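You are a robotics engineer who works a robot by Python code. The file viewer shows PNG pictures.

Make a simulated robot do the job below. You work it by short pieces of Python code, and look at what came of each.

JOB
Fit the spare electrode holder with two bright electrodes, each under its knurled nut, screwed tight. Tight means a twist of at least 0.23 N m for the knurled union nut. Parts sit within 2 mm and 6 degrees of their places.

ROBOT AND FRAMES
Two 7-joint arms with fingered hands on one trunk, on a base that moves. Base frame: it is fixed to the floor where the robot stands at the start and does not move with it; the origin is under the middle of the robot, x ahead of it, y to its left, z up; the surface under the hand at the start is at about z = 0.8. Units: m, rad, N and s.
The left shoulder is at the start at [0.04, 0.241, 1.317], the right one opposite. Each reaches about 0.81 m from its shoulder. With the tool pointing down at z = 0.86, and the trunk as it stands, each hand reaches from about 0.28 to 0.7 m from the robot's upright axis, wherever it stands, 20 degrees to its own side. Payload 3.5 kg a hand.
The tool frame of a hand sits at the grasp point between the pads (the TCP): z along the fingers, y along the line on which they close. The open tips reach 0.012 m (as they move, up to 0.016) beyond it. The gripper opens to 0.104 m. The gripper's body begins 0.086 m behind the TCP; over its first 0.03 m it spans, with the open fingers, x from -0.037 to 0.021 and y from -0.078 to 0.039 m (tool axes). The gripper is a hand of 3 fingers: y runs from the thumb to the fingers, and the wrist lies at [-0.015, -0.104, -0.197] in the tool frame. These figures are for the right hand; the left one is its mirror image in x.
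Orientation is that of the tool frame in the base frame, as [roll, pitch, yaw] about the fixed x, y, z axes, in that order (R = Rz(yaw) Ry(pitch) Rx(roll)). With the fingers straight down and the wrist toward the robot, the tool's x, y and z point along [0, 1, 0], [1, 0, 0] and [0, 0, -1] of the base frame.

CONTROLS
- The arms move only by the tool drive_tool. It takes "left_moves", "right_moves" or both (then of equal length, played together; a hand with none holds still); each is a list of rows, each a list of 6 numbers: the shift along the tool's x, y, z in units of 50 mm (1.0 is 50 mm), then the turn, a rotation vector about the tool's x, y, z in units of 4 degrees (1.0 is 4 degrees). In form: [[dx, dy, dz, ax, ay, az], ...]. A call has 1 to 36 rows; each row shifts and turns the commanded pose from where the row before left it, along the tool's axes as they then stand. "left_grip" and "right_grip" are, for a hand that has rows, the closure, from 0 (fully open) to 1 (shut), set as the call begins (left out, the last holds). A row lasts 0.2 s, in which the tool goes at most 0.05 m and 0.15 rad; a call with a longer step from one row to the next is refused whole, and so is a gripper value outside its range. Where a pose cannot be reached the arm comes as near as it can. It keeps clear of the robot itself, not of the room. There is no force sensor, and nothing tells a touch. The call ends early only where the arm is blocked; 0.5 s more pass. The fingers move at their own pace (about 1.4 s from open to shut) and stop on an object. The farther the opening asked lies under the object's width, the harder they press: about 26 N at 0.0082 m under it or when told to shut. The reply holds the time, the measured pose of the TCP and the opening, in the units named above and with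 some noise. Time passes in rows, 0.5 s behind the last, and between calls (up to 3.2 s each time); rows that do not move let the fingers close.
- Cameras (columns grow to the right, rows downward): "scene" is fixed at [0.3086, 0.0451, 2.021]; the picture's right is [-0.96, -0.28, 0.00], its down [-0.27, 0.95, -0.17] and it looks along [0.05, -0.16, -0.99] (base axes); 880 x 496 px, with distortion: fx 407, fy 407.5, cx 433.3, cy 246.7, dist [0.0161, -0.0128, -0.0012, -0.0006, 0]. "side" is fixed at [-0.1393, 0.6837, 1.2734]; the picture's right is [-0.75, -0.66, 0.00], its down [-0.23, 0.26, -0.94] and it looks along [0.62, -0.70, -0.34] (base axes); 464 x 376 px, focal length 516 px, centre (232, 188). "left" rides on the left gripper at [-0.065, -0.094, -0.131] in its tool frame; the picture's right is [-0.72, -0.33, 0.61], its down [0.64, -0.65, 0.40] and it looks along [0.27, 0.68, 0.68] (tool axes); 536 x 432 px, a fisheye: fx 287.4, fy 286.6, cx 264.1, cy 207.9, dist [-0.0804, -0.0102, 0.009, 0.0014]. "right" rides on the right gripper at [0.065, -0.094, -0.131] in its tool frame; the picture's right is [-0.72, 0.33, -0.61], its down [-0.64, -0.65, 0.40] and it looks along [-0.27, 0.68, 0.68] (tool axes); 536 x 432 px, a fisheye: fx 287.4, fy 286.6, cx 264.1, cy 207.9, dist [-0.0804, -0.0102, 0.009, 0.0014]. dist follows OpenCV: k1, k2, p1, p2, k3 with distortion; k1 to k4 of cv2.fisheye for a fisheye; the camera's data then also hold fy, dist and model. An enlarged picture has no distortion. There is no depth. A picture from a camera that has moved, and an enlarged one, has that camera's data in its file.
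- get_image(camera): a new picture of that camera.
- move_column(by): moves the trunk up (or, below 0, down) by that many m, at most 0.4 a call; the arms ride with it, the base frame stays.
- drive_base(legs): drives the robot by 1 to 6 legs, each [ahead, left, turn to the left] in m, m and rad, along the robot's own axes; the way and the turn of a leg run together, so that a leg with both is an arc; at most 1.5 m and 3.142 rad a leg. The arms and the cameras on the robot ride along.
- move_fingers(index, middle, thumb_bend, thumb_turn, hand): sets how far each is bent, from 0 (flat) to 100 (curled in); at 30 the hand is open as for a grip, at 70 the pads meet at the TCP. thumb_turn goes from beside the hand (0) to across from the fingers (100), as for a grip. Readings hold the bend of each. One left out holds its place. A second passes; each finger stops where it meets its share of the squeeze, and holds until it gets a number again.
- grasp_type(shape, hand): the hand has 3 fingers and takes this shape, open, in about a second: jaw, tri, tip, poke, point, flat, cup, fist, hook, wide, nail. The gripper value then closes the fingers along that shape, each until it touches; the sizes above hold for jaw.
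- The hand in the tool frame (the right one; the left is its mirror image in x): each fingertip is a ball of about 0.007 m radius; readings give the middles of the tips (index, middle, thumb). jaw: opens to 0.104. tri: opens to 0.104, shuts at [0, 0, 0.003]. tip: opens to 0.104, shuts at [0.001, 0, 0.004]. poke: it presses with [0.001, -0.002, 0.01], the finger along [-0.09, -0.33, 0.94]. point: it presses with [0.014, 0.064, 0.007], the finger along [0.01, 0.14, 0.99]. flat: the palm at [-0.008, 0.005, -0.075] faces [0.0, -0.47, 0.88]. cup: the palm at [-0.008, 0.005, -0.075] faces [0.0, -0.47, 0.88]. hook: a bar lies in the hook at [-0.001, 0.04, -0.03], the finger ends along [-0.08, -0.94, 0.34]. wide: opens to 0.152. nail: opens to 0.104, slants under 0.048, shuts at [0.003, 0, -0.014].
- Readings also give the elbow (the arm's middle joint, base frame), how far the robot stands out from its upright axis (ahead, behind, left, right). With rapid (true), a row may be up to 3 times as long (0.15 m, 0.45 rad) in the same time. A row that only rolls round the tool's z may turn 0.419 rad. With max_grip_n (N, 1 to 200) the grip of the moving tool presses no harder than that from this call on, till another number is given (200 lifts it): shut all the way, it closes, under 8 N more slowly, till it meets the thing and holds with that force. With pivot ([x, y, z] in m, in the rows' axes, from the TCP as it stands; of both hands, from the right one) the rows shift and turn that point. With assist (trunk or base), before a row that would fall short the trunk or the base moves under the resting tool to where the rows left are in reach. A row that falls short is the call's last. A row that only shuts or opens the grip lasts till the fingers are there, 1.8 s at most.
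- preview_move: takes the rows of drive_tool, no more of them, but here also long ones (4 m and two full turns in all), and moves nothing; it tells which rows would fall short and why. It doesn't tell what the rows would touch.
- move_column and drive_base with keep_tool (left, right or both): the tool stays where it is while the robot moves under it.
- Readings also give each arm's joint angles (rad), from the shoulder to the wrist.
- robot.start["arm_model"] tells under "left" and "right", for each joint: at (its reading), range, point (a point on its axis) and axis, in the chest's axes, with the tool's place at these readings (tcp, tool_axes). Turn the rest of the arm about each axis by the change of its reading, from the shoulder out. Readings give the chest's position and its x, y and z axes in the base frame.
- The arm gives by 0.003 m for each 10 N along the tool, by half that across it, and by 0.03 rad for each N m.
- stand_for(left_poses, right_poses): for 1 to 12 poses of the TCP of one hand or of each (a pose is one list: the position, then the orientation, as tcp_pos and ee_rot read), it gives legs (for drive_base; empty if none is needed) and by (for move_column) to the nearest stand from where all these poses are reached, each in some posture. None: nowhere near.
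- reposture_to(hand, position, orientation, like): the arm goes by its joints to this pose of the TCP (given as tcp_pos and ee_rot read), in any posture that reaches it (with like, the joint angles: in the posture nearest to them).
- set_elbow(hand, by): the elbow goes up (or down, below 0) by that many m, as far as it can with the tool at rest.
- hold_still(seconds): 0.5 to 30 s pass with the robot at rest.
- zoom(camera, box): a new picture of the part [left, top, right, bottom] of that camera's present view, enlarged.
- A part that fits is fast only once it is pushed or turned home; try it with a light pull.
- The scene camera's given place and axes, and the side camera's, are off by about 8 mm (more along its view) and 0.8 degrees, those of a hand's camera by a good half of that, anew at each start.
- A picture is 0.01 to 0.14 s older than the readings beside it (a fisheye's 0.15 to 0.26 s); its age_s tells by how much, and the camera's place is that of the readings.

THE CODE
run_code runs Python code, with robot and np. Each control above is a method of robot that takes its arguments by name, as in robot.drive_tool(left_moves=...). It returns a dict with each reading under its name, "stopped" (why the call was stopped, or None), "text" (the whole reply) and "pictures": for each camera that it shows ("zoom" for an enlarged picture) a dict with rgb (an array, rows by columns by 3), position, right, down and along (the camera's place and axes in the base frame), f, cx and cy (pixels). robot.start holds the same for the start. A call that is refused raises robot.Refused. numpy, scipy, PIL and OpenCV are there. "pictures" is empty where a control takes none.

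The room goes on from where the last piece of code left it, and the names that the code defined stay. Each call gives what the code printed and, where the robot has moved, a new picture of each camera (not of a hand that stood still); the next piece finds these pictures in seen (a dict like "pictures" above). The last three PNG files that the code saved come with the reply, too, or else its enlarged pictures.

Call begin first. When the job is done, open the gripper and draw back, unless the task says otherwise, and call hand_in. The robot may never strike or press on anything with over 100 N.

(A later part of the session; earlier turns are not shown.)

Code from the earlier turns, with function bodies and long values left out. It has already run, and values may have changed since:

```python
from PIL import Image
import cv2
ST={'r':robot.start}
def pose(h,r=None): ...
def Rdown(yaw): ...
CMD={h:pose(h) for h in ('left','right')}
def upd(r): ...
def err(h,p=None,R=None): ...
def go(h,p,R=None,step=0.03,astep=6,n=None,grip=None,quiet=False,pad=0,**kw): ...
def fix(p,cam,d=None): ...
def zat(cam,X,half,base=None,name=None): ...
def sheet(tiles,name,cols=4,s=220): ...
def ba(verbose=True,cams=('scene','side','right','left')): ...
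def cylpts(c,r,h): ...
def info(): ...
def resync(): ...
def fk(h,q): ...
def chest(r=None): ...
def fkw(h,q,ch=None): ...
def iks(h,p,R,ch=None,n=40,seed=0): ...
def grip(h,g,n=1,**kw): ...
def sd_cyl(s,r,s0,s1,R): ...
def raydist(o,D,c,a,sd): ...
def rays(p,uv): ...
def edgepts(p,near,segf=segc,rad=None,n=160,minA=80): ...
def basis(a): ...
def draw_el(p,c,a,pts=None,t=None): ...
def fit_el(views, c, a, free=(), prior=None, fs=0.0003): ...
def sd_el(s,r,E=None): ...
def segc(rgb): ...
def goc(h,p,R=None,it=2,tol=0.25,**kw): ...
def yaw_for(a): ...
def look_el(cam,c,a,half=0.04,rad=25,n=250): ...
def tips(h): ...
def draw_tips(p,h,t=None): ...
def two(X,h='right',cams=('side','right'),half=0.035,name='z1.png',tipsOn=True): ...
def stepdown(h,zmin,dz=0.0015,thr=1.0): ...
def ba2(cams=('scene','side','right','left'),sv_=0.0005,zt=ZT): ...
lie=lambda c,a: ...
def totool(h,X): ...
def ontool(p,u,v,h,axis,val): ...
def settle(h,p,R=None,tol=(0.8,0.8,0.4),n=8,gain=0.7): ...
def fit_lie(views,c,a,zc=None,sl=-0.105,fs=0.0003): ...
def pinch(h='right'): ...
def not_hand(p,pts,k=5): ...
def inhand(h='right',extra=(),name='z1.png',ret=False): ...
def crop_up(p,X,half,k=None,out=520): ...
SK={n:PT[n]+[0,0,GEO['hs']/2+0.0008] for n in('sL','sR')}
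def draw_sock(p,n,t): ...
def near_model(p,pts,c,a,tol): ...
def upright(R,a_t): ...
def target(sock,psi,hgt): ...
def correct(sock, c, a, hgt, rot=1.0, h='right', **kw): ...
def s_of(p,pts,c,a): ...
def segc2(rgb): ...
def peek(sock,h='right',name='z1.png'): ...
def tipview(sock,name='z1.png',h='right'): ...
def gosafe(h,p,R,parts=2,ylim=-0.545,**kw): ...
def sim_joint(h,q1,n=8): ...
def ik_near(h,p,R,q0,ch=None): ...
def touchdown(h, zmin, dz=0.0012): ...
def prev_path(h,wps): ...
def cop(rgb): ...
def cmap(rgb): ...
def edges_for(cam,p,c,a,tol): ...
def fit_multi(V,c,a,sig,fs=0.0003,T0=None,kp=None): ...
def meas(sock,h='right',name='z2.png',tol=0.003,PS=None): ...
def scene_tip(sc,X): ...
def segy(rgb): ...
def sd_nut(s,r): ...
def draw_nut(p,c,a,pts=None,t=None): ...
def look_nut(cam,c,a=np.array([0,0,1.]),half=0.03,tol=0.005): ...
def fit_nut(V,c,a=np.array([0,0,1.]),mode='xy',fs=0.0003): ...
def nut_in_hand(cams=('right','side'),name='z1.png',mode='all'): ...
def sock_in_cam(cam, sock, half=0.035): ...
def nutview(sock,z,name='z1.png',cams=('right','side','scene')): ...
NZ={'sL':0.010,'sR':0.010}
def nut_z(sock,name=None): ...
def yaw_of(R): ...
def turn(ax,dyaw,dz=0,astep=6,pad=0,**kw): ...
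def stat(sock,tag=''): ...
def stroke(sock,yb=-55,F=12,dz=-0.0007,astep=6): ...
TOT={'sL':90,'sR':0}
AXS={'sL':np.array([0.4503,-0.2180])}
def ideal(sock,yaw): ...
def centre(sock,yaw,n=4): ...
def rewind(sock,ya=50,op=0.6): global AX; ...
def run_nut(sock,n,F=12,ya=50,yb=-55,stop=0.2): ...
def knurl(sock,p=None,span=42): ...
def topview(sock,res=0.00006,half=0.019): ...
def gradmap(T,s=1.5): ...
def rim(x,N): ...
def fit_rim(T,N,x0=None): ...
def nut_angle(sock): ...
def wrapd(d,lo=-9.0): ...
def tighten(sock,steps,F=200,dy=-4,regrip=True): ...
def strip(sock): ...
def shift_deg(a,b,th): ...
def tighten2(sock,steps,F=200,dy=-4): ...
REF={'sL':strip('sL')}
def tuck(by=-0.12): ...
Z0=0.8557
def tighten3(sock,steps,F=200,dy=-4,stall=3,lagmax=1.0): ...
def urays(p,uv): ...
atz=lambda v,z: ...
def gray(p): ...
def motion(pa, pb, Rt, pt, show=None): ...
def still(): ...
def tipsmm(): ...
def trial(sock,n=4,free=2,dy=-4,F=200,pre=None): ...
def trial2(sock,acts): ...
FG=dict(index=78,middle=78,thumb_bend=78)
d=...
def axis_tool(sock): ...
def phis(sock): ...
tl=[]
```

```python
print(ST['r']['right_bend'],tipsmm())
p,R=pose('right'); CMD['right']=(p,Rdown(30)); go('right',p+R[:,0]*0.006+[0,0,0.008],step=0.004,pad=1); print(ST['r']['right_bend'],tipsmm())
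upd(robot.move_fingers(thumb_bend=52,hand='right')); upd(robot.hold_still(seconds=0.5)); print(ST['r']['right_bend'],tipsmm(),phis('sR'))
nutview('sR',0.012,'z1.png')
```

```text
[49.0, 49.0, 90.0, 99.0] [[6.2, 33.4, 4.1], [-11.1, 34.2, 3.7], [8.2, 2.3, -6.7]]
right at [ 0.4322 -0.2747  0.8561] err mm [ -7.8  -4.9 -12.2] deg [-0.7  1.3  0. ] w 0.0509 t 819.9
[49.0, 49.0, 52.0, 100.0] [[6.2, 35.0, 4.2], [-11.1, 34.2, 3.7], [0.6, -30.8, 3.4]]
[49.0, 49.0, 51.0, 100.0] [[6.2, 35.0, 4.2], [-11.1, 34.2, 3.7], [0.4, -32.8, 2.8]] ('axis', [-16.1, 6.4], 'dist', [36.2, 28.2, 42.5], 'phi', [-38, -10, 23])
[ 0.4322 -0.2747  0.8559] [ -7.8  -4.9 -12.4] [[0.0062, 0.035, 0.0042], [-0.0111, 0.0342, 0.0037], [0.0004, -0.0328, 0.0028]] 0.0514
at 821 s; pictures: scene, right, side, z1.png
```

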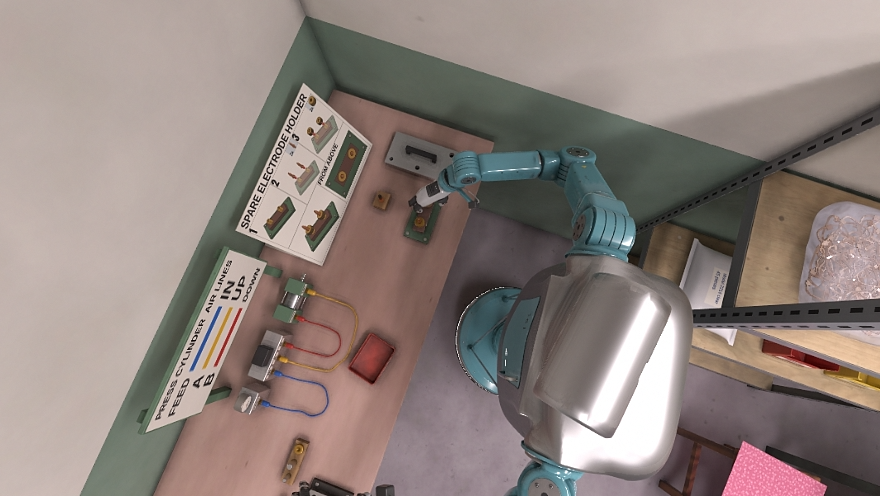

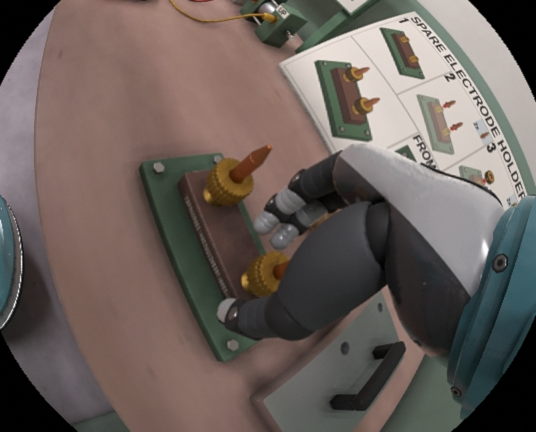

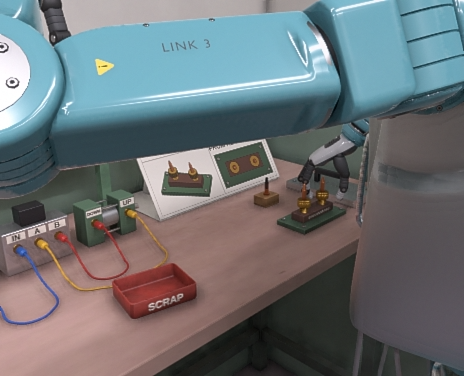

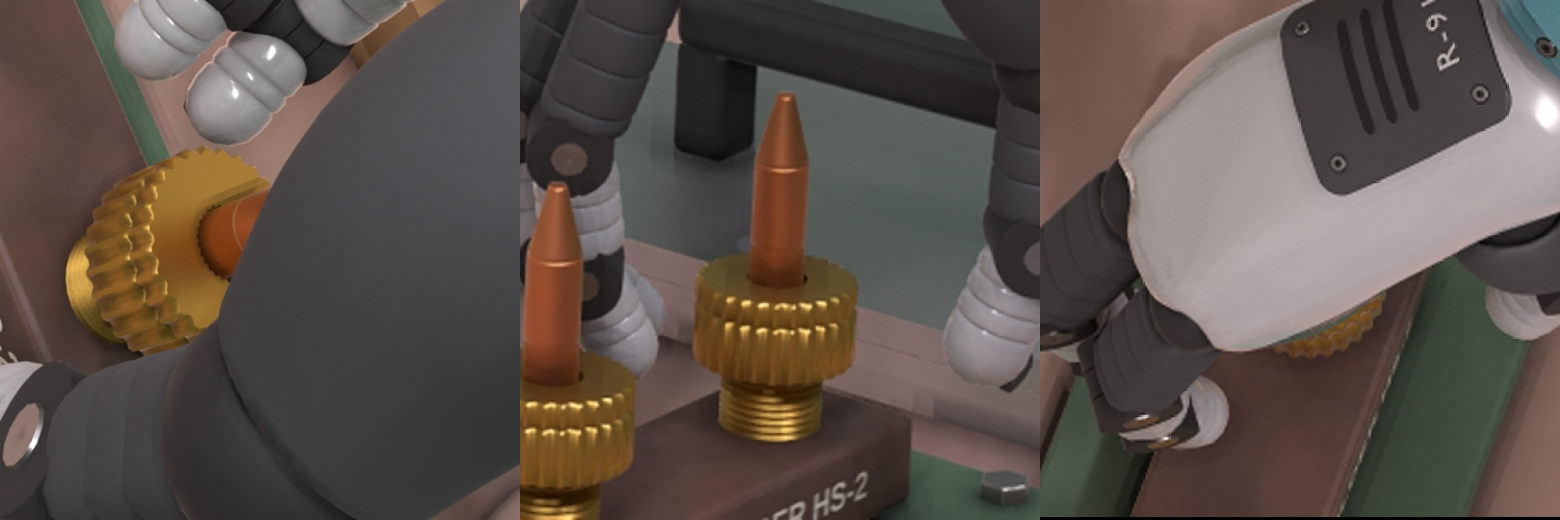

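```python
CMD['right']=pose('right'); p,R=ideal('sR',30); go('right',p,R,step=0.005,pad=1)
upd(robot.drive_tool(right_moves=[[0.]*6],right_grip=0.6)); print(ST['r']['right_shape'],tipsmm())
print(rewind('sR',44),ST['cerr'])
for i in range(3):
    e=centre('sR',44)
    if np.abs(e).max()<0.9: break
stat('sR'); print(phis('sR'))
d=trial2('sR',[('g',1.0),('m',[0,-3,0]),('m',[0,-3,0]),('t',-4),('t',-4),('t',-4),('t',-4)]); TOT['sR']-=d; print(phis('sR'))
nutview('sR',0.004,'z2.png')
```

```text
right at [ 0.4492 -0.2847  0.8563] err mm [ 1.7 -0.3  0.1] deg [ 0.2  0.2 -0. ] w 0.0514 t 822.4
tri [[9.0, 30.5, 3.8], [-8.6, 28.7, 4.1], [0.1, -29.5, 3.3]]
0.2 [-0.6  0.8  0.6]
 yaw 43.9 tcp [ 0.4466 -0.2832  0.8568] err [0. 0. 0.] [0. 0. 0.] nut 0.2 w 0.0421 tips [[8.5, 27.7, 3.7], [-9.4, 27.9, 3.8], [0.1, -29.5, 3.3]] ext -0.503
('axis', [-1.0, -2.1], 'dist', [31.3, 31.1, 27.4], 'phi', [-18, 16, 2])
('g', 1.0)                         give [ 0.2 -0.2  0.2] turn [0.04 0.07 0.06] lag -0.06 nut 0.0 0.94 [[7.5, 14.8, 3.5], [-7.7, 15.7, 3.9], [1.0, -19.3, 2.7]] [64.0, 63.0, 61.0, 100.0]
('m', [0, -3, 0])                  give [0.1 2.1 0.1] turn [-0.26 -0.11  0.05] lag -0.11 nut 0.0 1.0 [[7.5, 14.8, 3.5], [-7.7, 15.7, 3.9], [1.2, -17.3, 1.9]] [64.0, 63.0, 61.0, 100.0]
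('m', [0, -3, 0])                  give [ 0.4  3.7 -0.5] turn [-0.15  0.09 -0.04] lag -0.07 nut 0.0 0.98 [[8.8, 16.1, 4.7], [-8.1, 16.8, 3.7], [1.1, -16.8, 2.0]] [63.0, 62.0, 61.0, 100.0]
('t', -4)                          give [ 0.8  3.4 -0.8] turn [ 0.13 -0.04  3.74] lag 0.19 nut 0.0 0.97 [[8.8, 16.1, 4.7], [-7.7, 18.5, 3.8], [-1.4, -17.2, 2.1]] [63.0, 62.0, 62.0, 100.0]
('t', -4)                          give [ 1.9  3.3 -0.7] turn [-0.17  0.45  3.75] lag 0.45 nut -0.2 0.99 [[8.0, 14.7, 4.0], [-10.2, 17.2, 4.7], [-2.7, -16.0, 2.2]] [64.0, 62.0, 62.0, 100.0]
('t', -4)                          give [ 1.7  3.3 -0.8] turn [-0.11  0.08  3.84] lag 0.61 nut -0.6 0.97 [[8.0, 14.7, 4.0], [-10.2, 17.2, 4.7], [-2.7, -16.0, 2.2]] [64.0, 61.0, 62.0, 100.0]
('t', -4)                          give [ 1.6  3.4 -0.8] turn [ 0.08 -0.42  4.19] lag 0.42 nut -0.9 0.98 [[9.1, 15.0, 3.9], [-7.9, 19.8, 4.0], [-2.7, -16.0, 2.2]] [64.0, 61.0, 62.0, 100.0]
('axis', [-3.3, 1.7], 'dist', [18.2, 18.6, 17.7], 'phi', [-43, 14, 2])
[ 0.4427 -0.2833  0.8567] [ 0.8  3.  -0.1] [[0.0091, 0.015, 0.0039], [-0.0079, 0.0198, 0.004], [-0.0027, -0.016, 0.0022]] 0.0181
at 835 s; pictures: scene, right, side, z1.png, z2.png
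```

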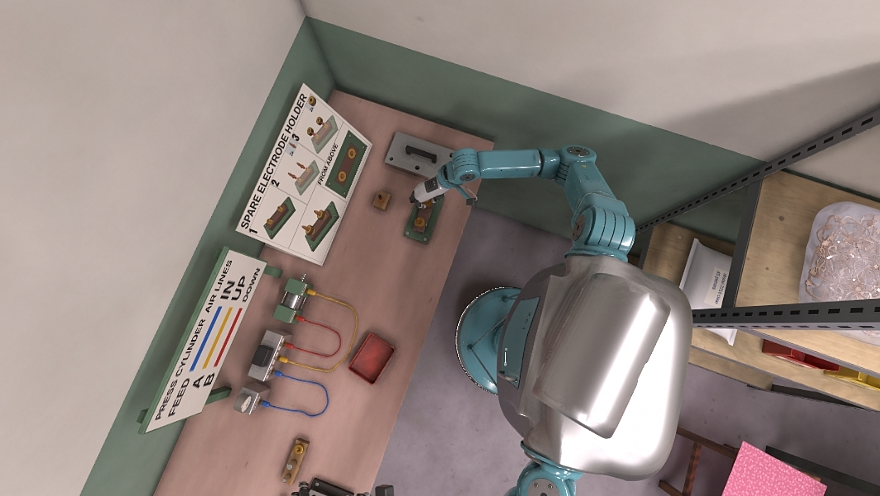

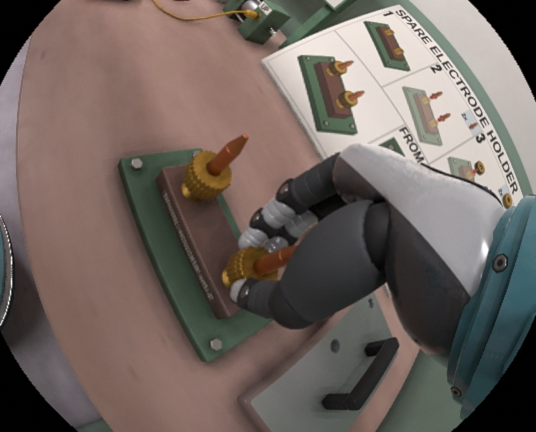

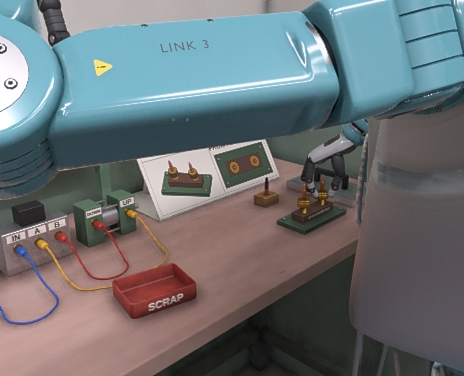

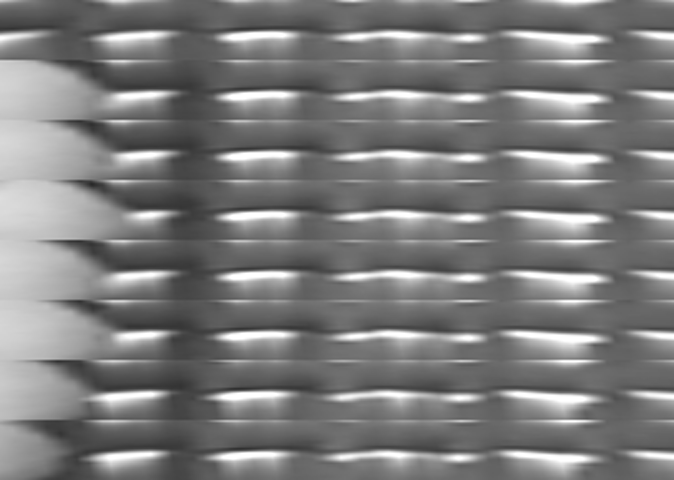

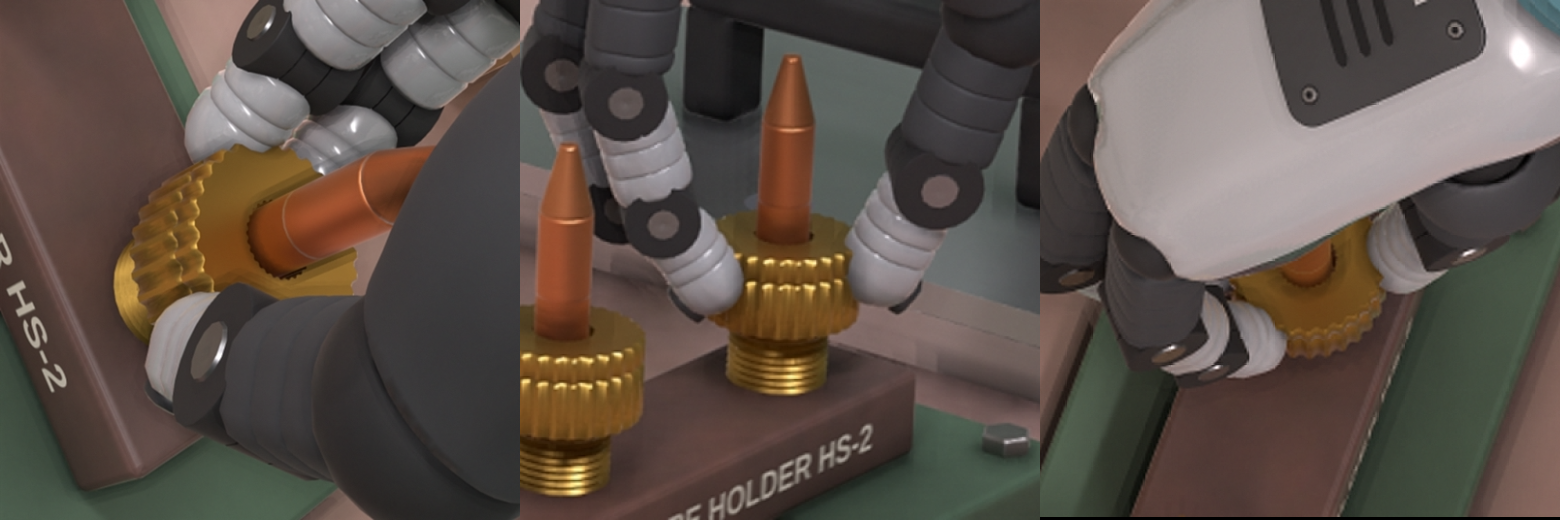

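```python
d=trial2('sR',[('g',0.62),('m',[0,6,0])]); TOT['sR']-=d; CMD['right']=pose('right'); print(phis('sR'))
th,s,M=strip('sR'); REF['sR']=(th,s,M); print('left nut vs ref',shift_deg(REF['sL'][1],strip('sL')[1],th))
```

```text
('g', 0.62)                        give [-1.5 -3.9 -0.1] turn [ 0.46 -0.08  0.41] lag -0.41 nut 0.6 0.99 [[7.4, 27.0, 3.7], [-8.0, 27.4, 3.8], [0.4, -27.7, 2.4]] [55.0, 55.0, 53.0, 100.0]
('m', [0, 6, 0])                   give [-1.8 -3.4 -0.3] turn [0.02 0.03 0.02] lag -0.42 nut 0.6 1.0 [[7.4, 27.0, 3.7], [-8.0, 27.4, 3.8], [0.4, -27.7, 2.4]] [55.0, 55.0, 53.0, 100.0]
('axis', [-0.7, -3.1], 'dist', [31.1, 31.3, 24.7], 'phi', [-15, 14, 2])
left nut vs ref (np.float64(0.0), np.float64(0.9963385317924621))
at 839 s; pictures: scene, right, side, z1.png
```

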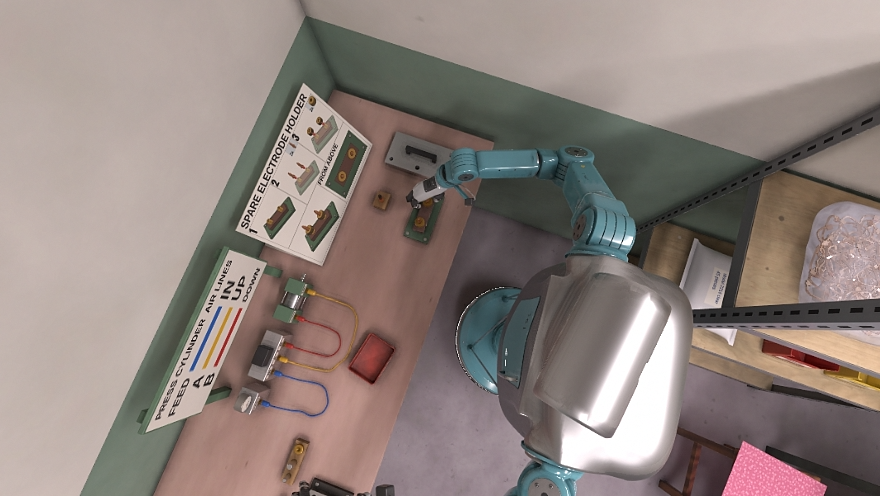

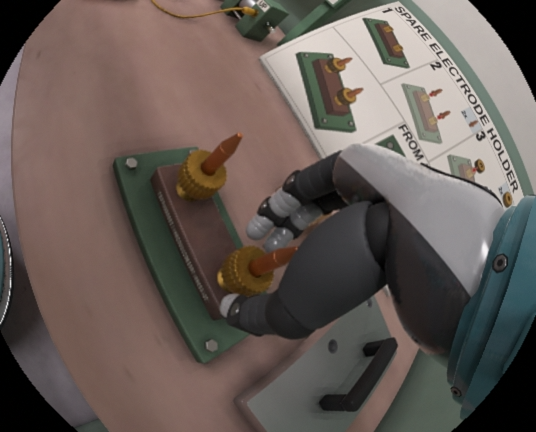

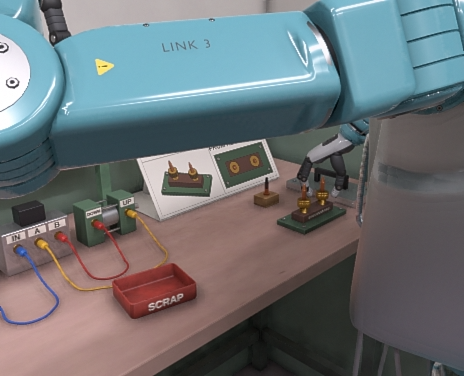

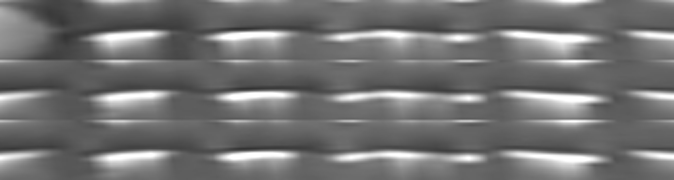

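```python
print(rewind('sR',44),ST['cerr'])
for i in range(3):
    e=centre('sR',44)
    if np.abs(e).max()<0.9: break
stat('sR'); print(phis('sR'))
d=trial2('sR',[('t',-3),('g',1.0),('m',[0,-5,0]),('m',[0,-4.5,0]),('t',-4),('t',-4),('t',-4),('t',-4),('t',-4)]); TOT['sR']-=d; print(phis('sR'))
nutview('sR',0.004,'z2.png')
```

```text
0.17 [-0.1 -0.4  0. ]
 yaw 44.3 tcp [ 0.4471 -0.2844  0.8562] err [0. 0. 0.] [0. 0. 0.] nut 0.19 w 0.0428 tips [[8.5, 27.2, 4.3], [-8.0, 28.4, 3.5], [0.4, -27.7, 2.4]] ext -0.504
('axis', [0.2, -1.6], 'dist', [30.0, 31.1, 26.1], 'phi', [-16, 15, 0])
('t', -3)                          give [ 0.2 -0.1  0.1] turn [-0.05 -0.01  2.99] lag 0.01 nut 0.0 1.0 [[8.5, 27.2, 4.3], [-8.0, 28.4, 3.5], [0.4, -27.7, 2.4]] [54.0, 54.0, 53.0, 100.0]
('g', 1.0)                         give [0.1 0.1 0.2] turn [ 0.02  0.05 -0.01] lag 0.02 nut 0.0 0.98 [[8.6, 13.2, 4.7], [-8.9, 14.3, 4.4], [0.9, -21.3, 2.9]] [65.0, 65.0, 59.0, 100.0]
('m', [0, -5, 0])                  give [ 0.4  3.6 -0. ] turn [-0.37 -0.09 -0.03] lag 0.06 nut 0.0 0.99 [[8.9, 15.1, 4.3], [-8.1, 14.8, 4.9], [0.1, -19.0, 2.1]] [64.0, 63.0, 60.0, 100.0]
('m', [0, -4.5, 0])                give [-3.6  4.1 -0.6] turn [-0.25 -0.28  0.61] lag -0.55 nut 0.6 0.96 [[10.4, 18.5, 4.8], [-10.8, 12.9, 3.1], [3.4, -15.7, 2.2]] [60.0, 65.0, 61.0, 100.0]
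('t', -4)                          give [-2.7  4.  -0.8] turn [-0.27 -0.08  3.9 ] lag -0.45 nut 0.6 1.0 [[10.2, 18.3, 5.3], [-11.3, 14.0, 3.5], [1.2, -16.1, 1.9]] [60.0, 65.0, 61.0, 100.0]
('t', -4)                          give [-2.3  4.1 -1.3] turn [ 0.32 -0.1   3.6 ] lag -0.05 nut 1.1 1.0 [[14.0, 16.8, 3.9], [-6.8, 14.0, 4.3], [-4.4, -13.1, 0.7]] [60.0, 64.0, 62.0, 100.0]
('t', -4)                          give [-5.2  3.9 -2.6] turn [0.16 0.28 3.94] lag 0.01 nut -0.6 0.99 [[12.8, 18.7, 5.2], [-8.0, 14.0, 4.8], [-7.6, -11.2, 0.1]] [60.0, 63.0, 63.0, 100.0]
('t', -4)                          give [-5.   3.2 -2.8] turn [0.02 0.15 4.06] lag -0.05 nut -0.6 1.0 [[12.8, 18.7, 5.2], [-8.3, 15.9, 5.3], [-9.0, -9.7, -0.5]] [60.0, 63.0, 63.0, 100.0]
('t', -4)                          give [-4.   3.6 -2.4] turn [ 0.01 -0.26  3.81] lag 0.14 nut -0.9 0.99 [[12.4, 16.6, 4.3], [-9.3, 16.2, 4.0], [-11.3, -9.7, -1.8]] [61.0, 63.0, 63.0, 100.0]
('axis', [3.3, 0.2], 'dist', [18.8, 20.3, 17.6], 'phi', [-29, 38, -56])
[ 0.4468 -0.2885  0.8579] [ 8.3 -0.1  1.7] [[0.0124, 0.0166, 0.0043], [-0.0093, 0.0162, 0.004], [-0.0113, -0.0097, -0.0018]] 0.0144
at 854 s; pictures: scene, right, side, z1.png, z2.png
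```

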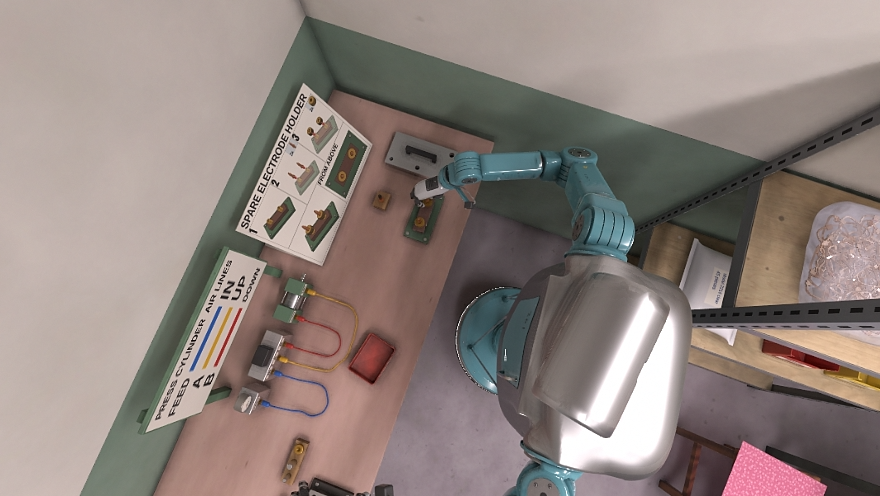

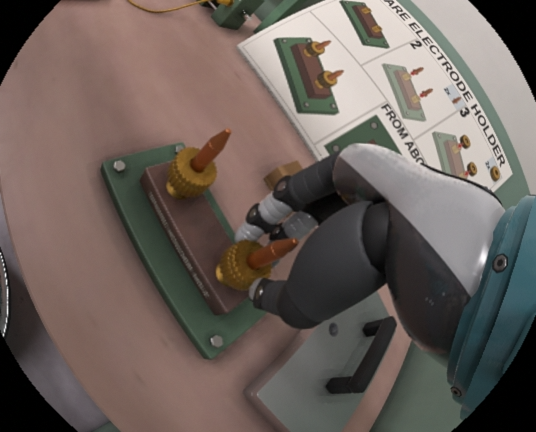

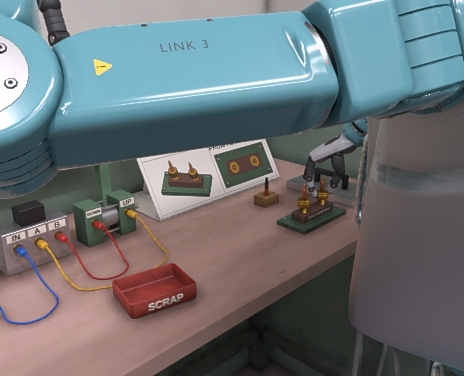

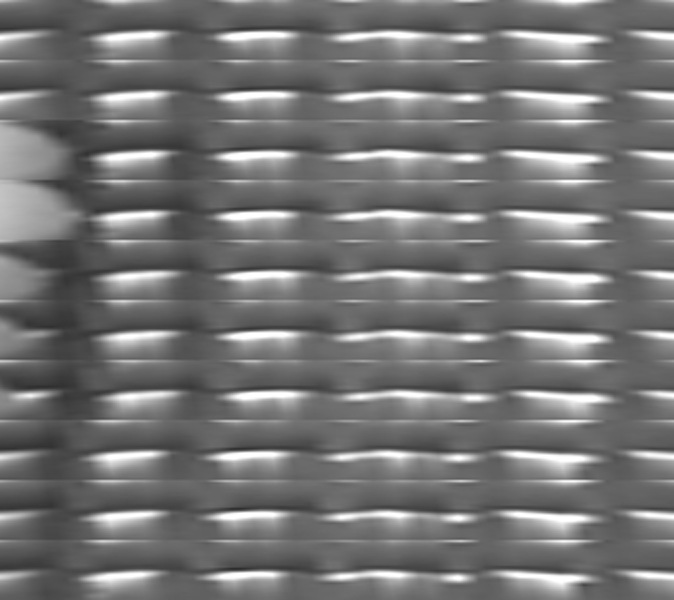

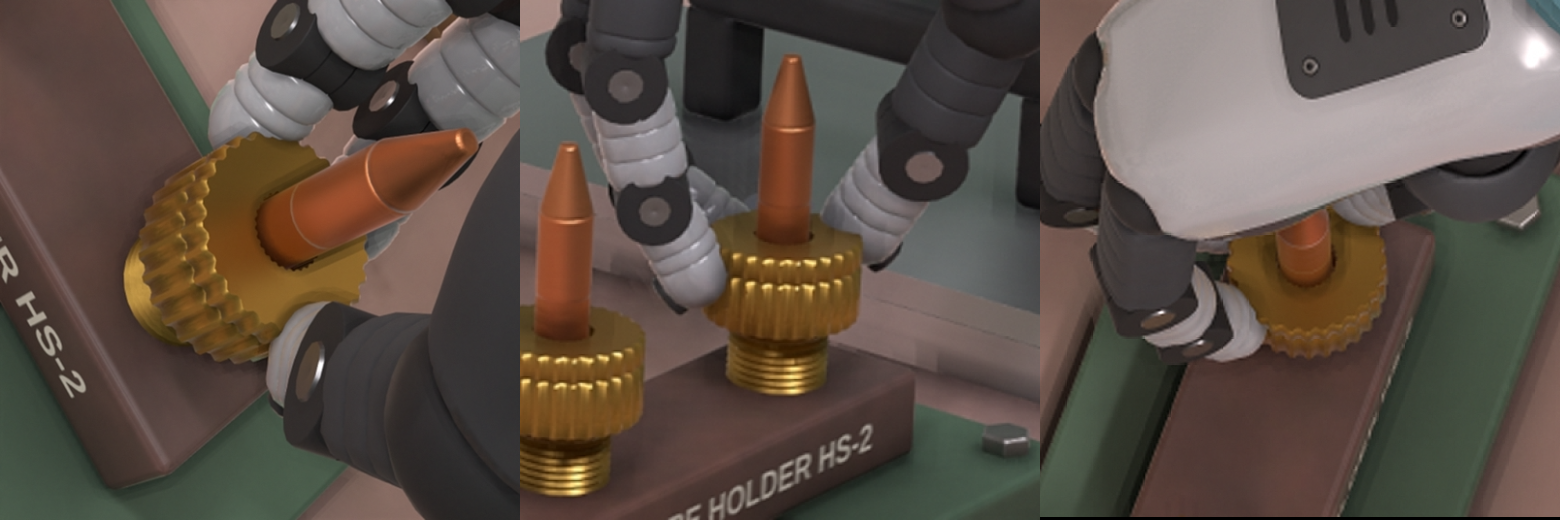

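```python
d=trial2('sR',[('g',0.6),('m',[0,9.5,0])]); CMD['right']=pose('right'); print(phis('sR'))
def nutref(sock):
    th,s,M=strip(sock); return [round(float(x),2) for x in shift_deg(REF[sock][1],s,th)]
print(nutref('sR'),nutref('sL'),nut_z('sR'),nut_z('sL'))
```

```text
('g', 0.6)                         give [ 2.4 -5.9  1.5] turn [0.95 0.18 0.36] lag -0.36 nut 0.9 0.99 [[9.6, 27.0, 4.2], [-7.6, 28.3, 4.4], [0.0, -29.3, 3.0]] [54.0, 54.0, 54.0, 100.0]
('m', [0, 9.5, 0])                 give [ 2.7 -6.   1.6] turn [-0.02 -0.02  0.01] lag -0.37 nut 0.9 1.0 [[9.6, 27.0, 4.2], [-7.6, 28.3, 4.4], [0.0, -29.3, 3.0]] [54.0, 54.0, 54.0, 100.0]
('axis', [0.4, -1.5], 'dist', [29.9, 30.8, 27.8], 'phi', [-18, 15, -1])
[-0.21, 1.0] [0.0, 1.0] 0.2 0.15
at 858 s; pictures: scene, right, side, z1.png
```

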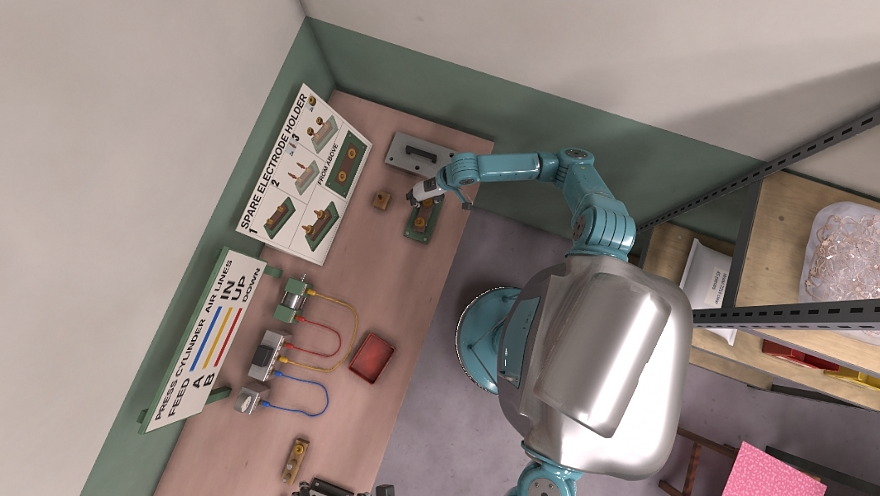

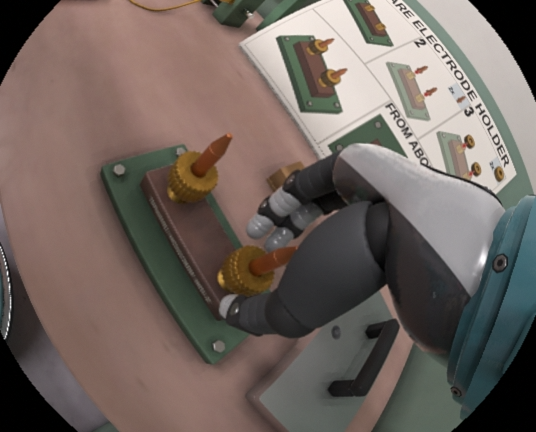

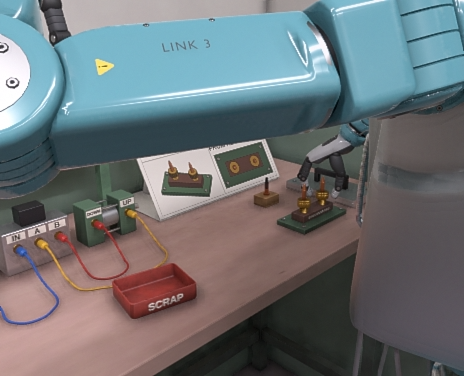

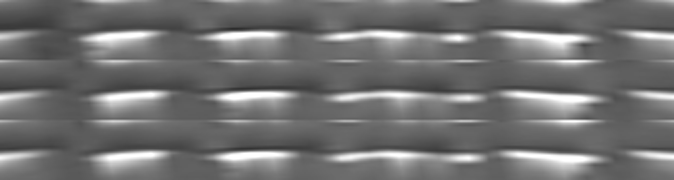

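```python
print(rewind('sR',25),ST['cerr'])
for i in range(3):
    e=centre('sR',25)
    if np.abs(e).max()<0.9: break
go('right',CMD['right'][0]+[0,0,-0.0015],pad=1); CMD['right']=pose('right')
def pulltest(sock,F,step,n):
    Pa=still(); sh=np.zeros(3); mv=np.zeros(3); tl=[]
    for i in range(n+2):
        pt,Rt=pose('right'); exp=np.zeros(3)
        if i==0: upd(robot.drive_tool(right_moves=[[0.]*6],right_grip=1.0,max_grip_n=F))
        elif i==n+1 or abs(mv[2])>5: upd(robot.drive_tool(right_moves=[[0.]*6],right_grip=0.6)); i=n+1
        else: exp=np.array([0,0,step]); go('right',CMD['right'][0]+CMD['right'][1]@exp/1000,quiet=True)
        Pb=still(); d,a,k,m=motion(Pa,Pb,Rt,pt); Pa=Pb; sh+=d-exp; mv+=d
        print(i,'moved',mv.round(1),'give',sh.round(1),'turn',a.round(2),ST['r']['right_width'],tipsmm())
        tl.append(fix(zat('side',SK[sock]+[0,0,0.008],0.05),'side')['rgb'][90:290,100:364])
        if i==n+1: break
    sheet(tl,'z1.png',cols=4,s=396); CMD['right']=pose('right')
pulltest('sR',12,-2.0,6)
```

```text
0.19 [ 0.7 -2.  -0.3]
right at [ 0.4484 -0.284   0.8545] err mm [1.3 0.7 0.3] deg [0. 0. 0.] w 0.0422 t 862.7
0 moved [ 0.2 -0.6 -0.5] give [ 0.2 -0.6 -0.5] turn [ 0.1   0.07 -0.01] 0.0192 [[9.8, 14.4, 3.9], [-9.3, 15.1, 4.3], [0.1, -20.0, 3.3]]
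1 moved [ 0.2 -0.8 -1.6] give [ 0.2 -0.8  0.4] turn [0.09 0.09 0.01] 0.0189 [[8.2, 16.5, 4.3], [-9.3, 15.1, 4.3], [0.1, -20.0, 3.3]]
2 moved [ 0.2 -0.6 -2.2] give [ 0.2 -0.6  1.8] turn [ 0.02 -0.    0.01] 0.0185 [[8.2, 16.5, 4.3], [-9.3, 14.1, 4.1], [0.1, -20.0, 3.3]]
3 moved [ 0.  -0.7 -3.4] give [ 0.  -0.7  2.6] turn [-0.  0. -0.] 0.0184 [[8.2, 16.5, 4.3], [-9.3, 14.1, 4.1], [0.1, -20.0, 3.3]]
4 moved [-0.6 -0.9 -6.2] give [-0.6 -0.9  1.8] turn [ 0.03 -0.06  0.08] 0.0177 [[8.2, 16.5, 4.3], [-7.9, 14.7, 5.0], [0.1, -20.0, 3.3]]
7 moved [  0.1  -0.8 -10. ] give [ 0.1 -0.8 -2. ] turn [ 0.    0.05 -0.06] 0.0408 [[9.4, 28.2, 3.4], [-9.5, 28.1, 3.8], [0.3, -29.0, 3.3]]
at 872 s; pictures: scene, right, side, z1.png
```

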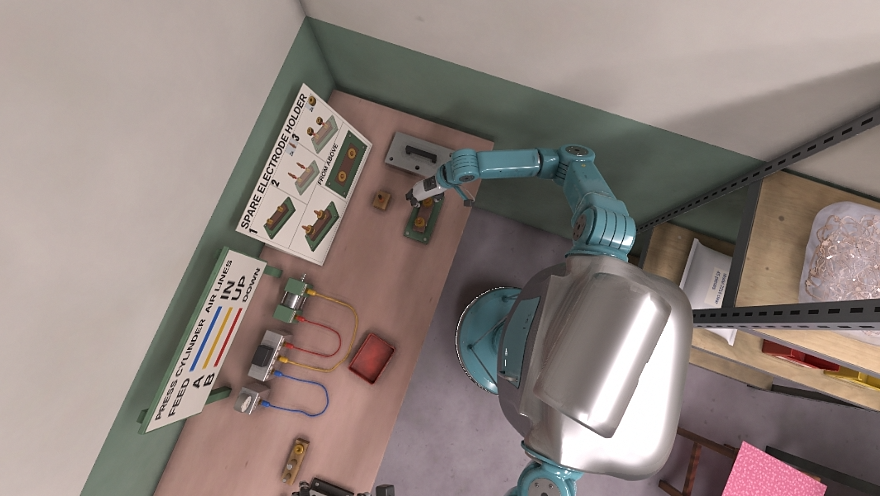

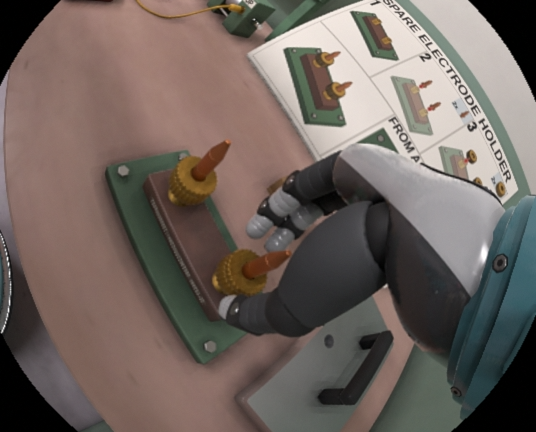

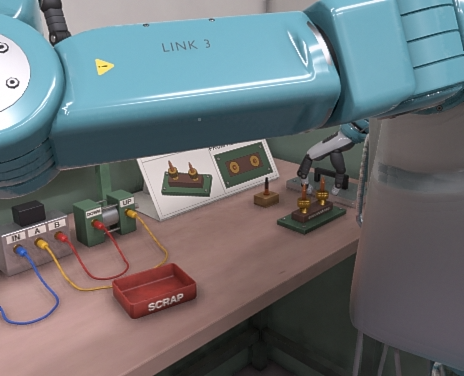

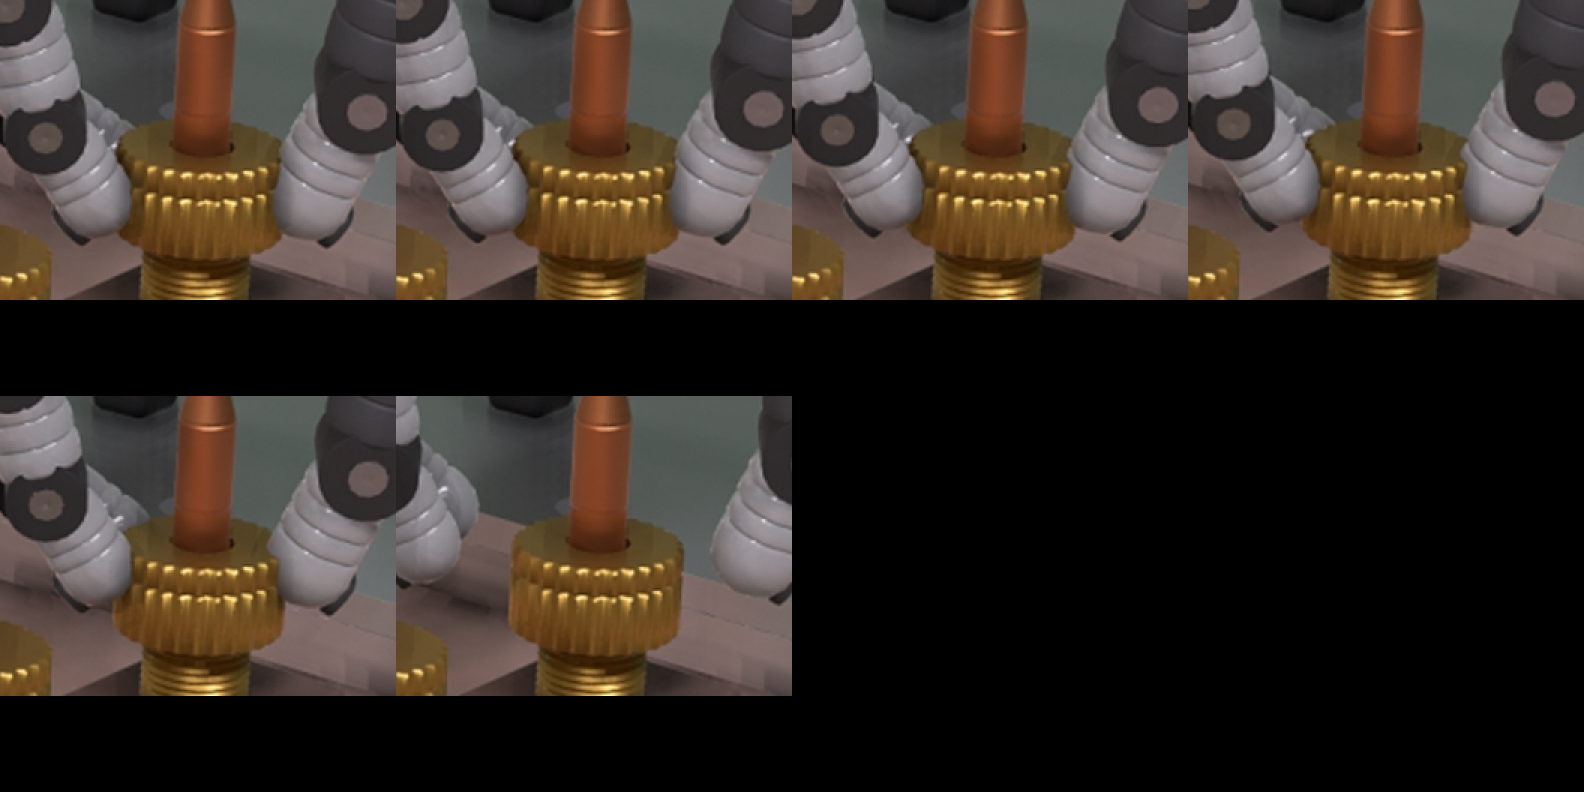

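```python
def place(sock,yaw,ax=(-2.4,-2.0),tol=0.7,n=8):
    R=Rdown(yaw); p=np.r_[AXS[sock],Z0+NZ[sock]+0.0003]-R@np.array([ax[0],ax[1],0])/1000
    CMD['right']=pose('right'); go('right',p,R,step=0.004,astep=8,quiet=True,pad=1)
    for i in range(n):
        upd(robot.hold_still(seconds=0.5)); e,ea=err('right',p,R)
        if np.abs(e).max()<tol: break
        CMD['right']=pose('right'); go('right',CMD['right'][0]-0.7*e/1000,quiet=True,pad=1)
    CMD['right']=pose('right'); print('placed',e.round(1),ea.round(1),i)
upd(robot.move_fingers(index=56,middle=56,thumb_bend=55,thumb_turn=97.5,hand='right')); print(tipsmm())
place('sR',42); print(phis('sR'))
FG=dict(index=76,middle=76,thumb_bend=72)
d=trial2('sR',[('f',FG)]); print(phis('sR'))
nutview('sR',0.004,'z2.png')
```

```text
[[5.0, 24.8, 3.8], [-11.1, 25.6, 3.9], [3.0, -27.6, 3.0]]
placed [ 0.2  0.1 -0.3] [ 0.2 -0.  -0.2] 4
('axis', [-2.3, -2.2], 'dist', [28.0, 29.2, 25.9], 'phi', [-15, 18, 12])
('f', {'index': 76, 'middle': 76,  give [ 0.3  0.1 -0.3] turn [ 0.16  0.03 -0.12] lag 0.12 nut 0.0 1.0 [[6.6, 15.4, 3.1], [-12.5, 14.9, 0.9], [2.4, -20.2, 4.1]] [65.0, 67.0, 67.0, 100.0]
('axis', [-2.7, -2.3], 'dist', [19.9, 19.8, 18.6], 'phi', [-28, 30, 16])
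[ 0.4457 -0.2819  0.8563] [-0.2  0.3  0.4] [[0.0066, 0.0154, 0.0031], [-0.0125, 0.0149, 0.0009], [0.0024, -0.0202, 0.0041]] 0.0198
at 881 s; pictures: scene, right, side, z1.png, z2.png
```

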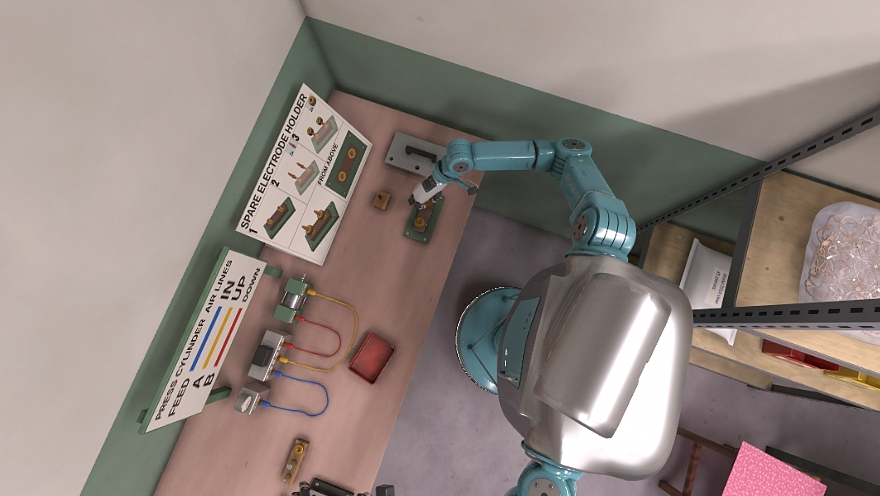

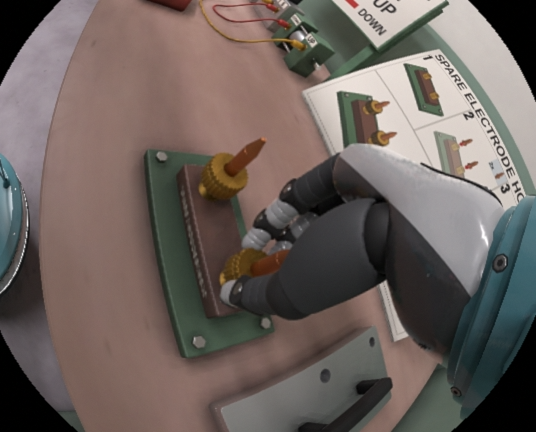

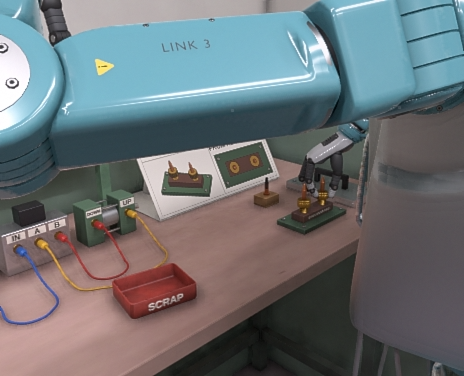

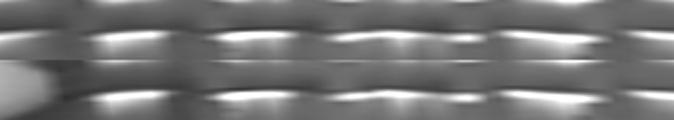

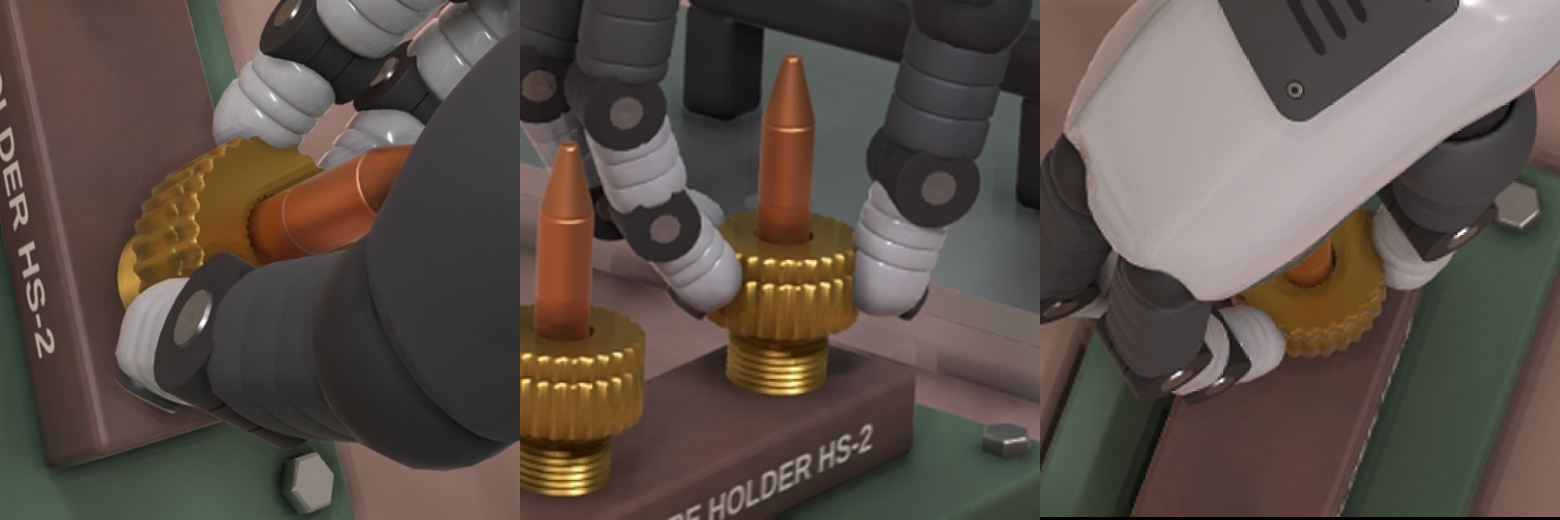

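```python
d=trial2('sR',[('t',-3)]*5); print(phis('sR'))
nutview('sR',0.004,'z2.png')
```

```text
('t', -3)                          give [ 0.4 -0.2 -0.2] turn [-0.15 -0.17  2.63] lag 0.37 nut 0.0 1.0 [[6.6, 15.4, 3.1], [-12.5, 14.9, 0.9], [2.4, -20.2, 4.1]] [66.0, 67.0, 67.0, 100.0]
('t', -3)                          give [ 0.8 -0.1 -0.5] turn [0.18 0.41 3.35] lag 0.02 nut 0.0 1.0 [[6.5, 14.2, 2.7], [-12.5, 14.9, 0.9], [1.2, -20.7, 4.9]] [66.0, 66.0, 67.0, 100.0]
('t', -3)                          give [ 0.9 -0.4 -1.2] turn [0.03 0.   2.78] lag 0.24 nut 0.0 1.0 [[6.5, 14.2, 2.7], [-11.9, 16.0, -0.1], [-0.5, -19.7, 5.1]] [66.0, 66.0, 67.0, 100.0]
('t', -3)                          give [ 0.9 -0.3 -0.9] turn [-0.29 -0.13  2.97] lag 0.27 nut 0.0 1.0 [[6.5, 14.2, 2.7], [-11.8, 14.9, 0.6], [-0.5, -19.7, 5.1]] [66.0, 66.0, 67.0, 100.0]
('t', -3)                          give [ 0.8 -0.6 -0.7] turn [0.21 0.12 2.96] lag 0.31 nut -0.2 1.0 [[6.8, 15.2, 2.4], [-11.8, 14.9, 0.6], [3.6, -20.1, 5.1]] [65.0, 67.0, 68.0, 99.0]
('axis', [-3.0, -0.9], 'dist', [18.9, 18.1, 20.3], 'phi', [-31, 29, 19])
[ 0.4452 -0.2823  0.8562] [-1.5  0.   0.3] [[0.0068, 0.0152, 0.0024], [-0.0118, 0.0149, 0.0006], [0.0036, -0.0201, 0.0051]] 0.0201
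at 887 s; pictures: scene, right, side, z1.png, z2.png
```

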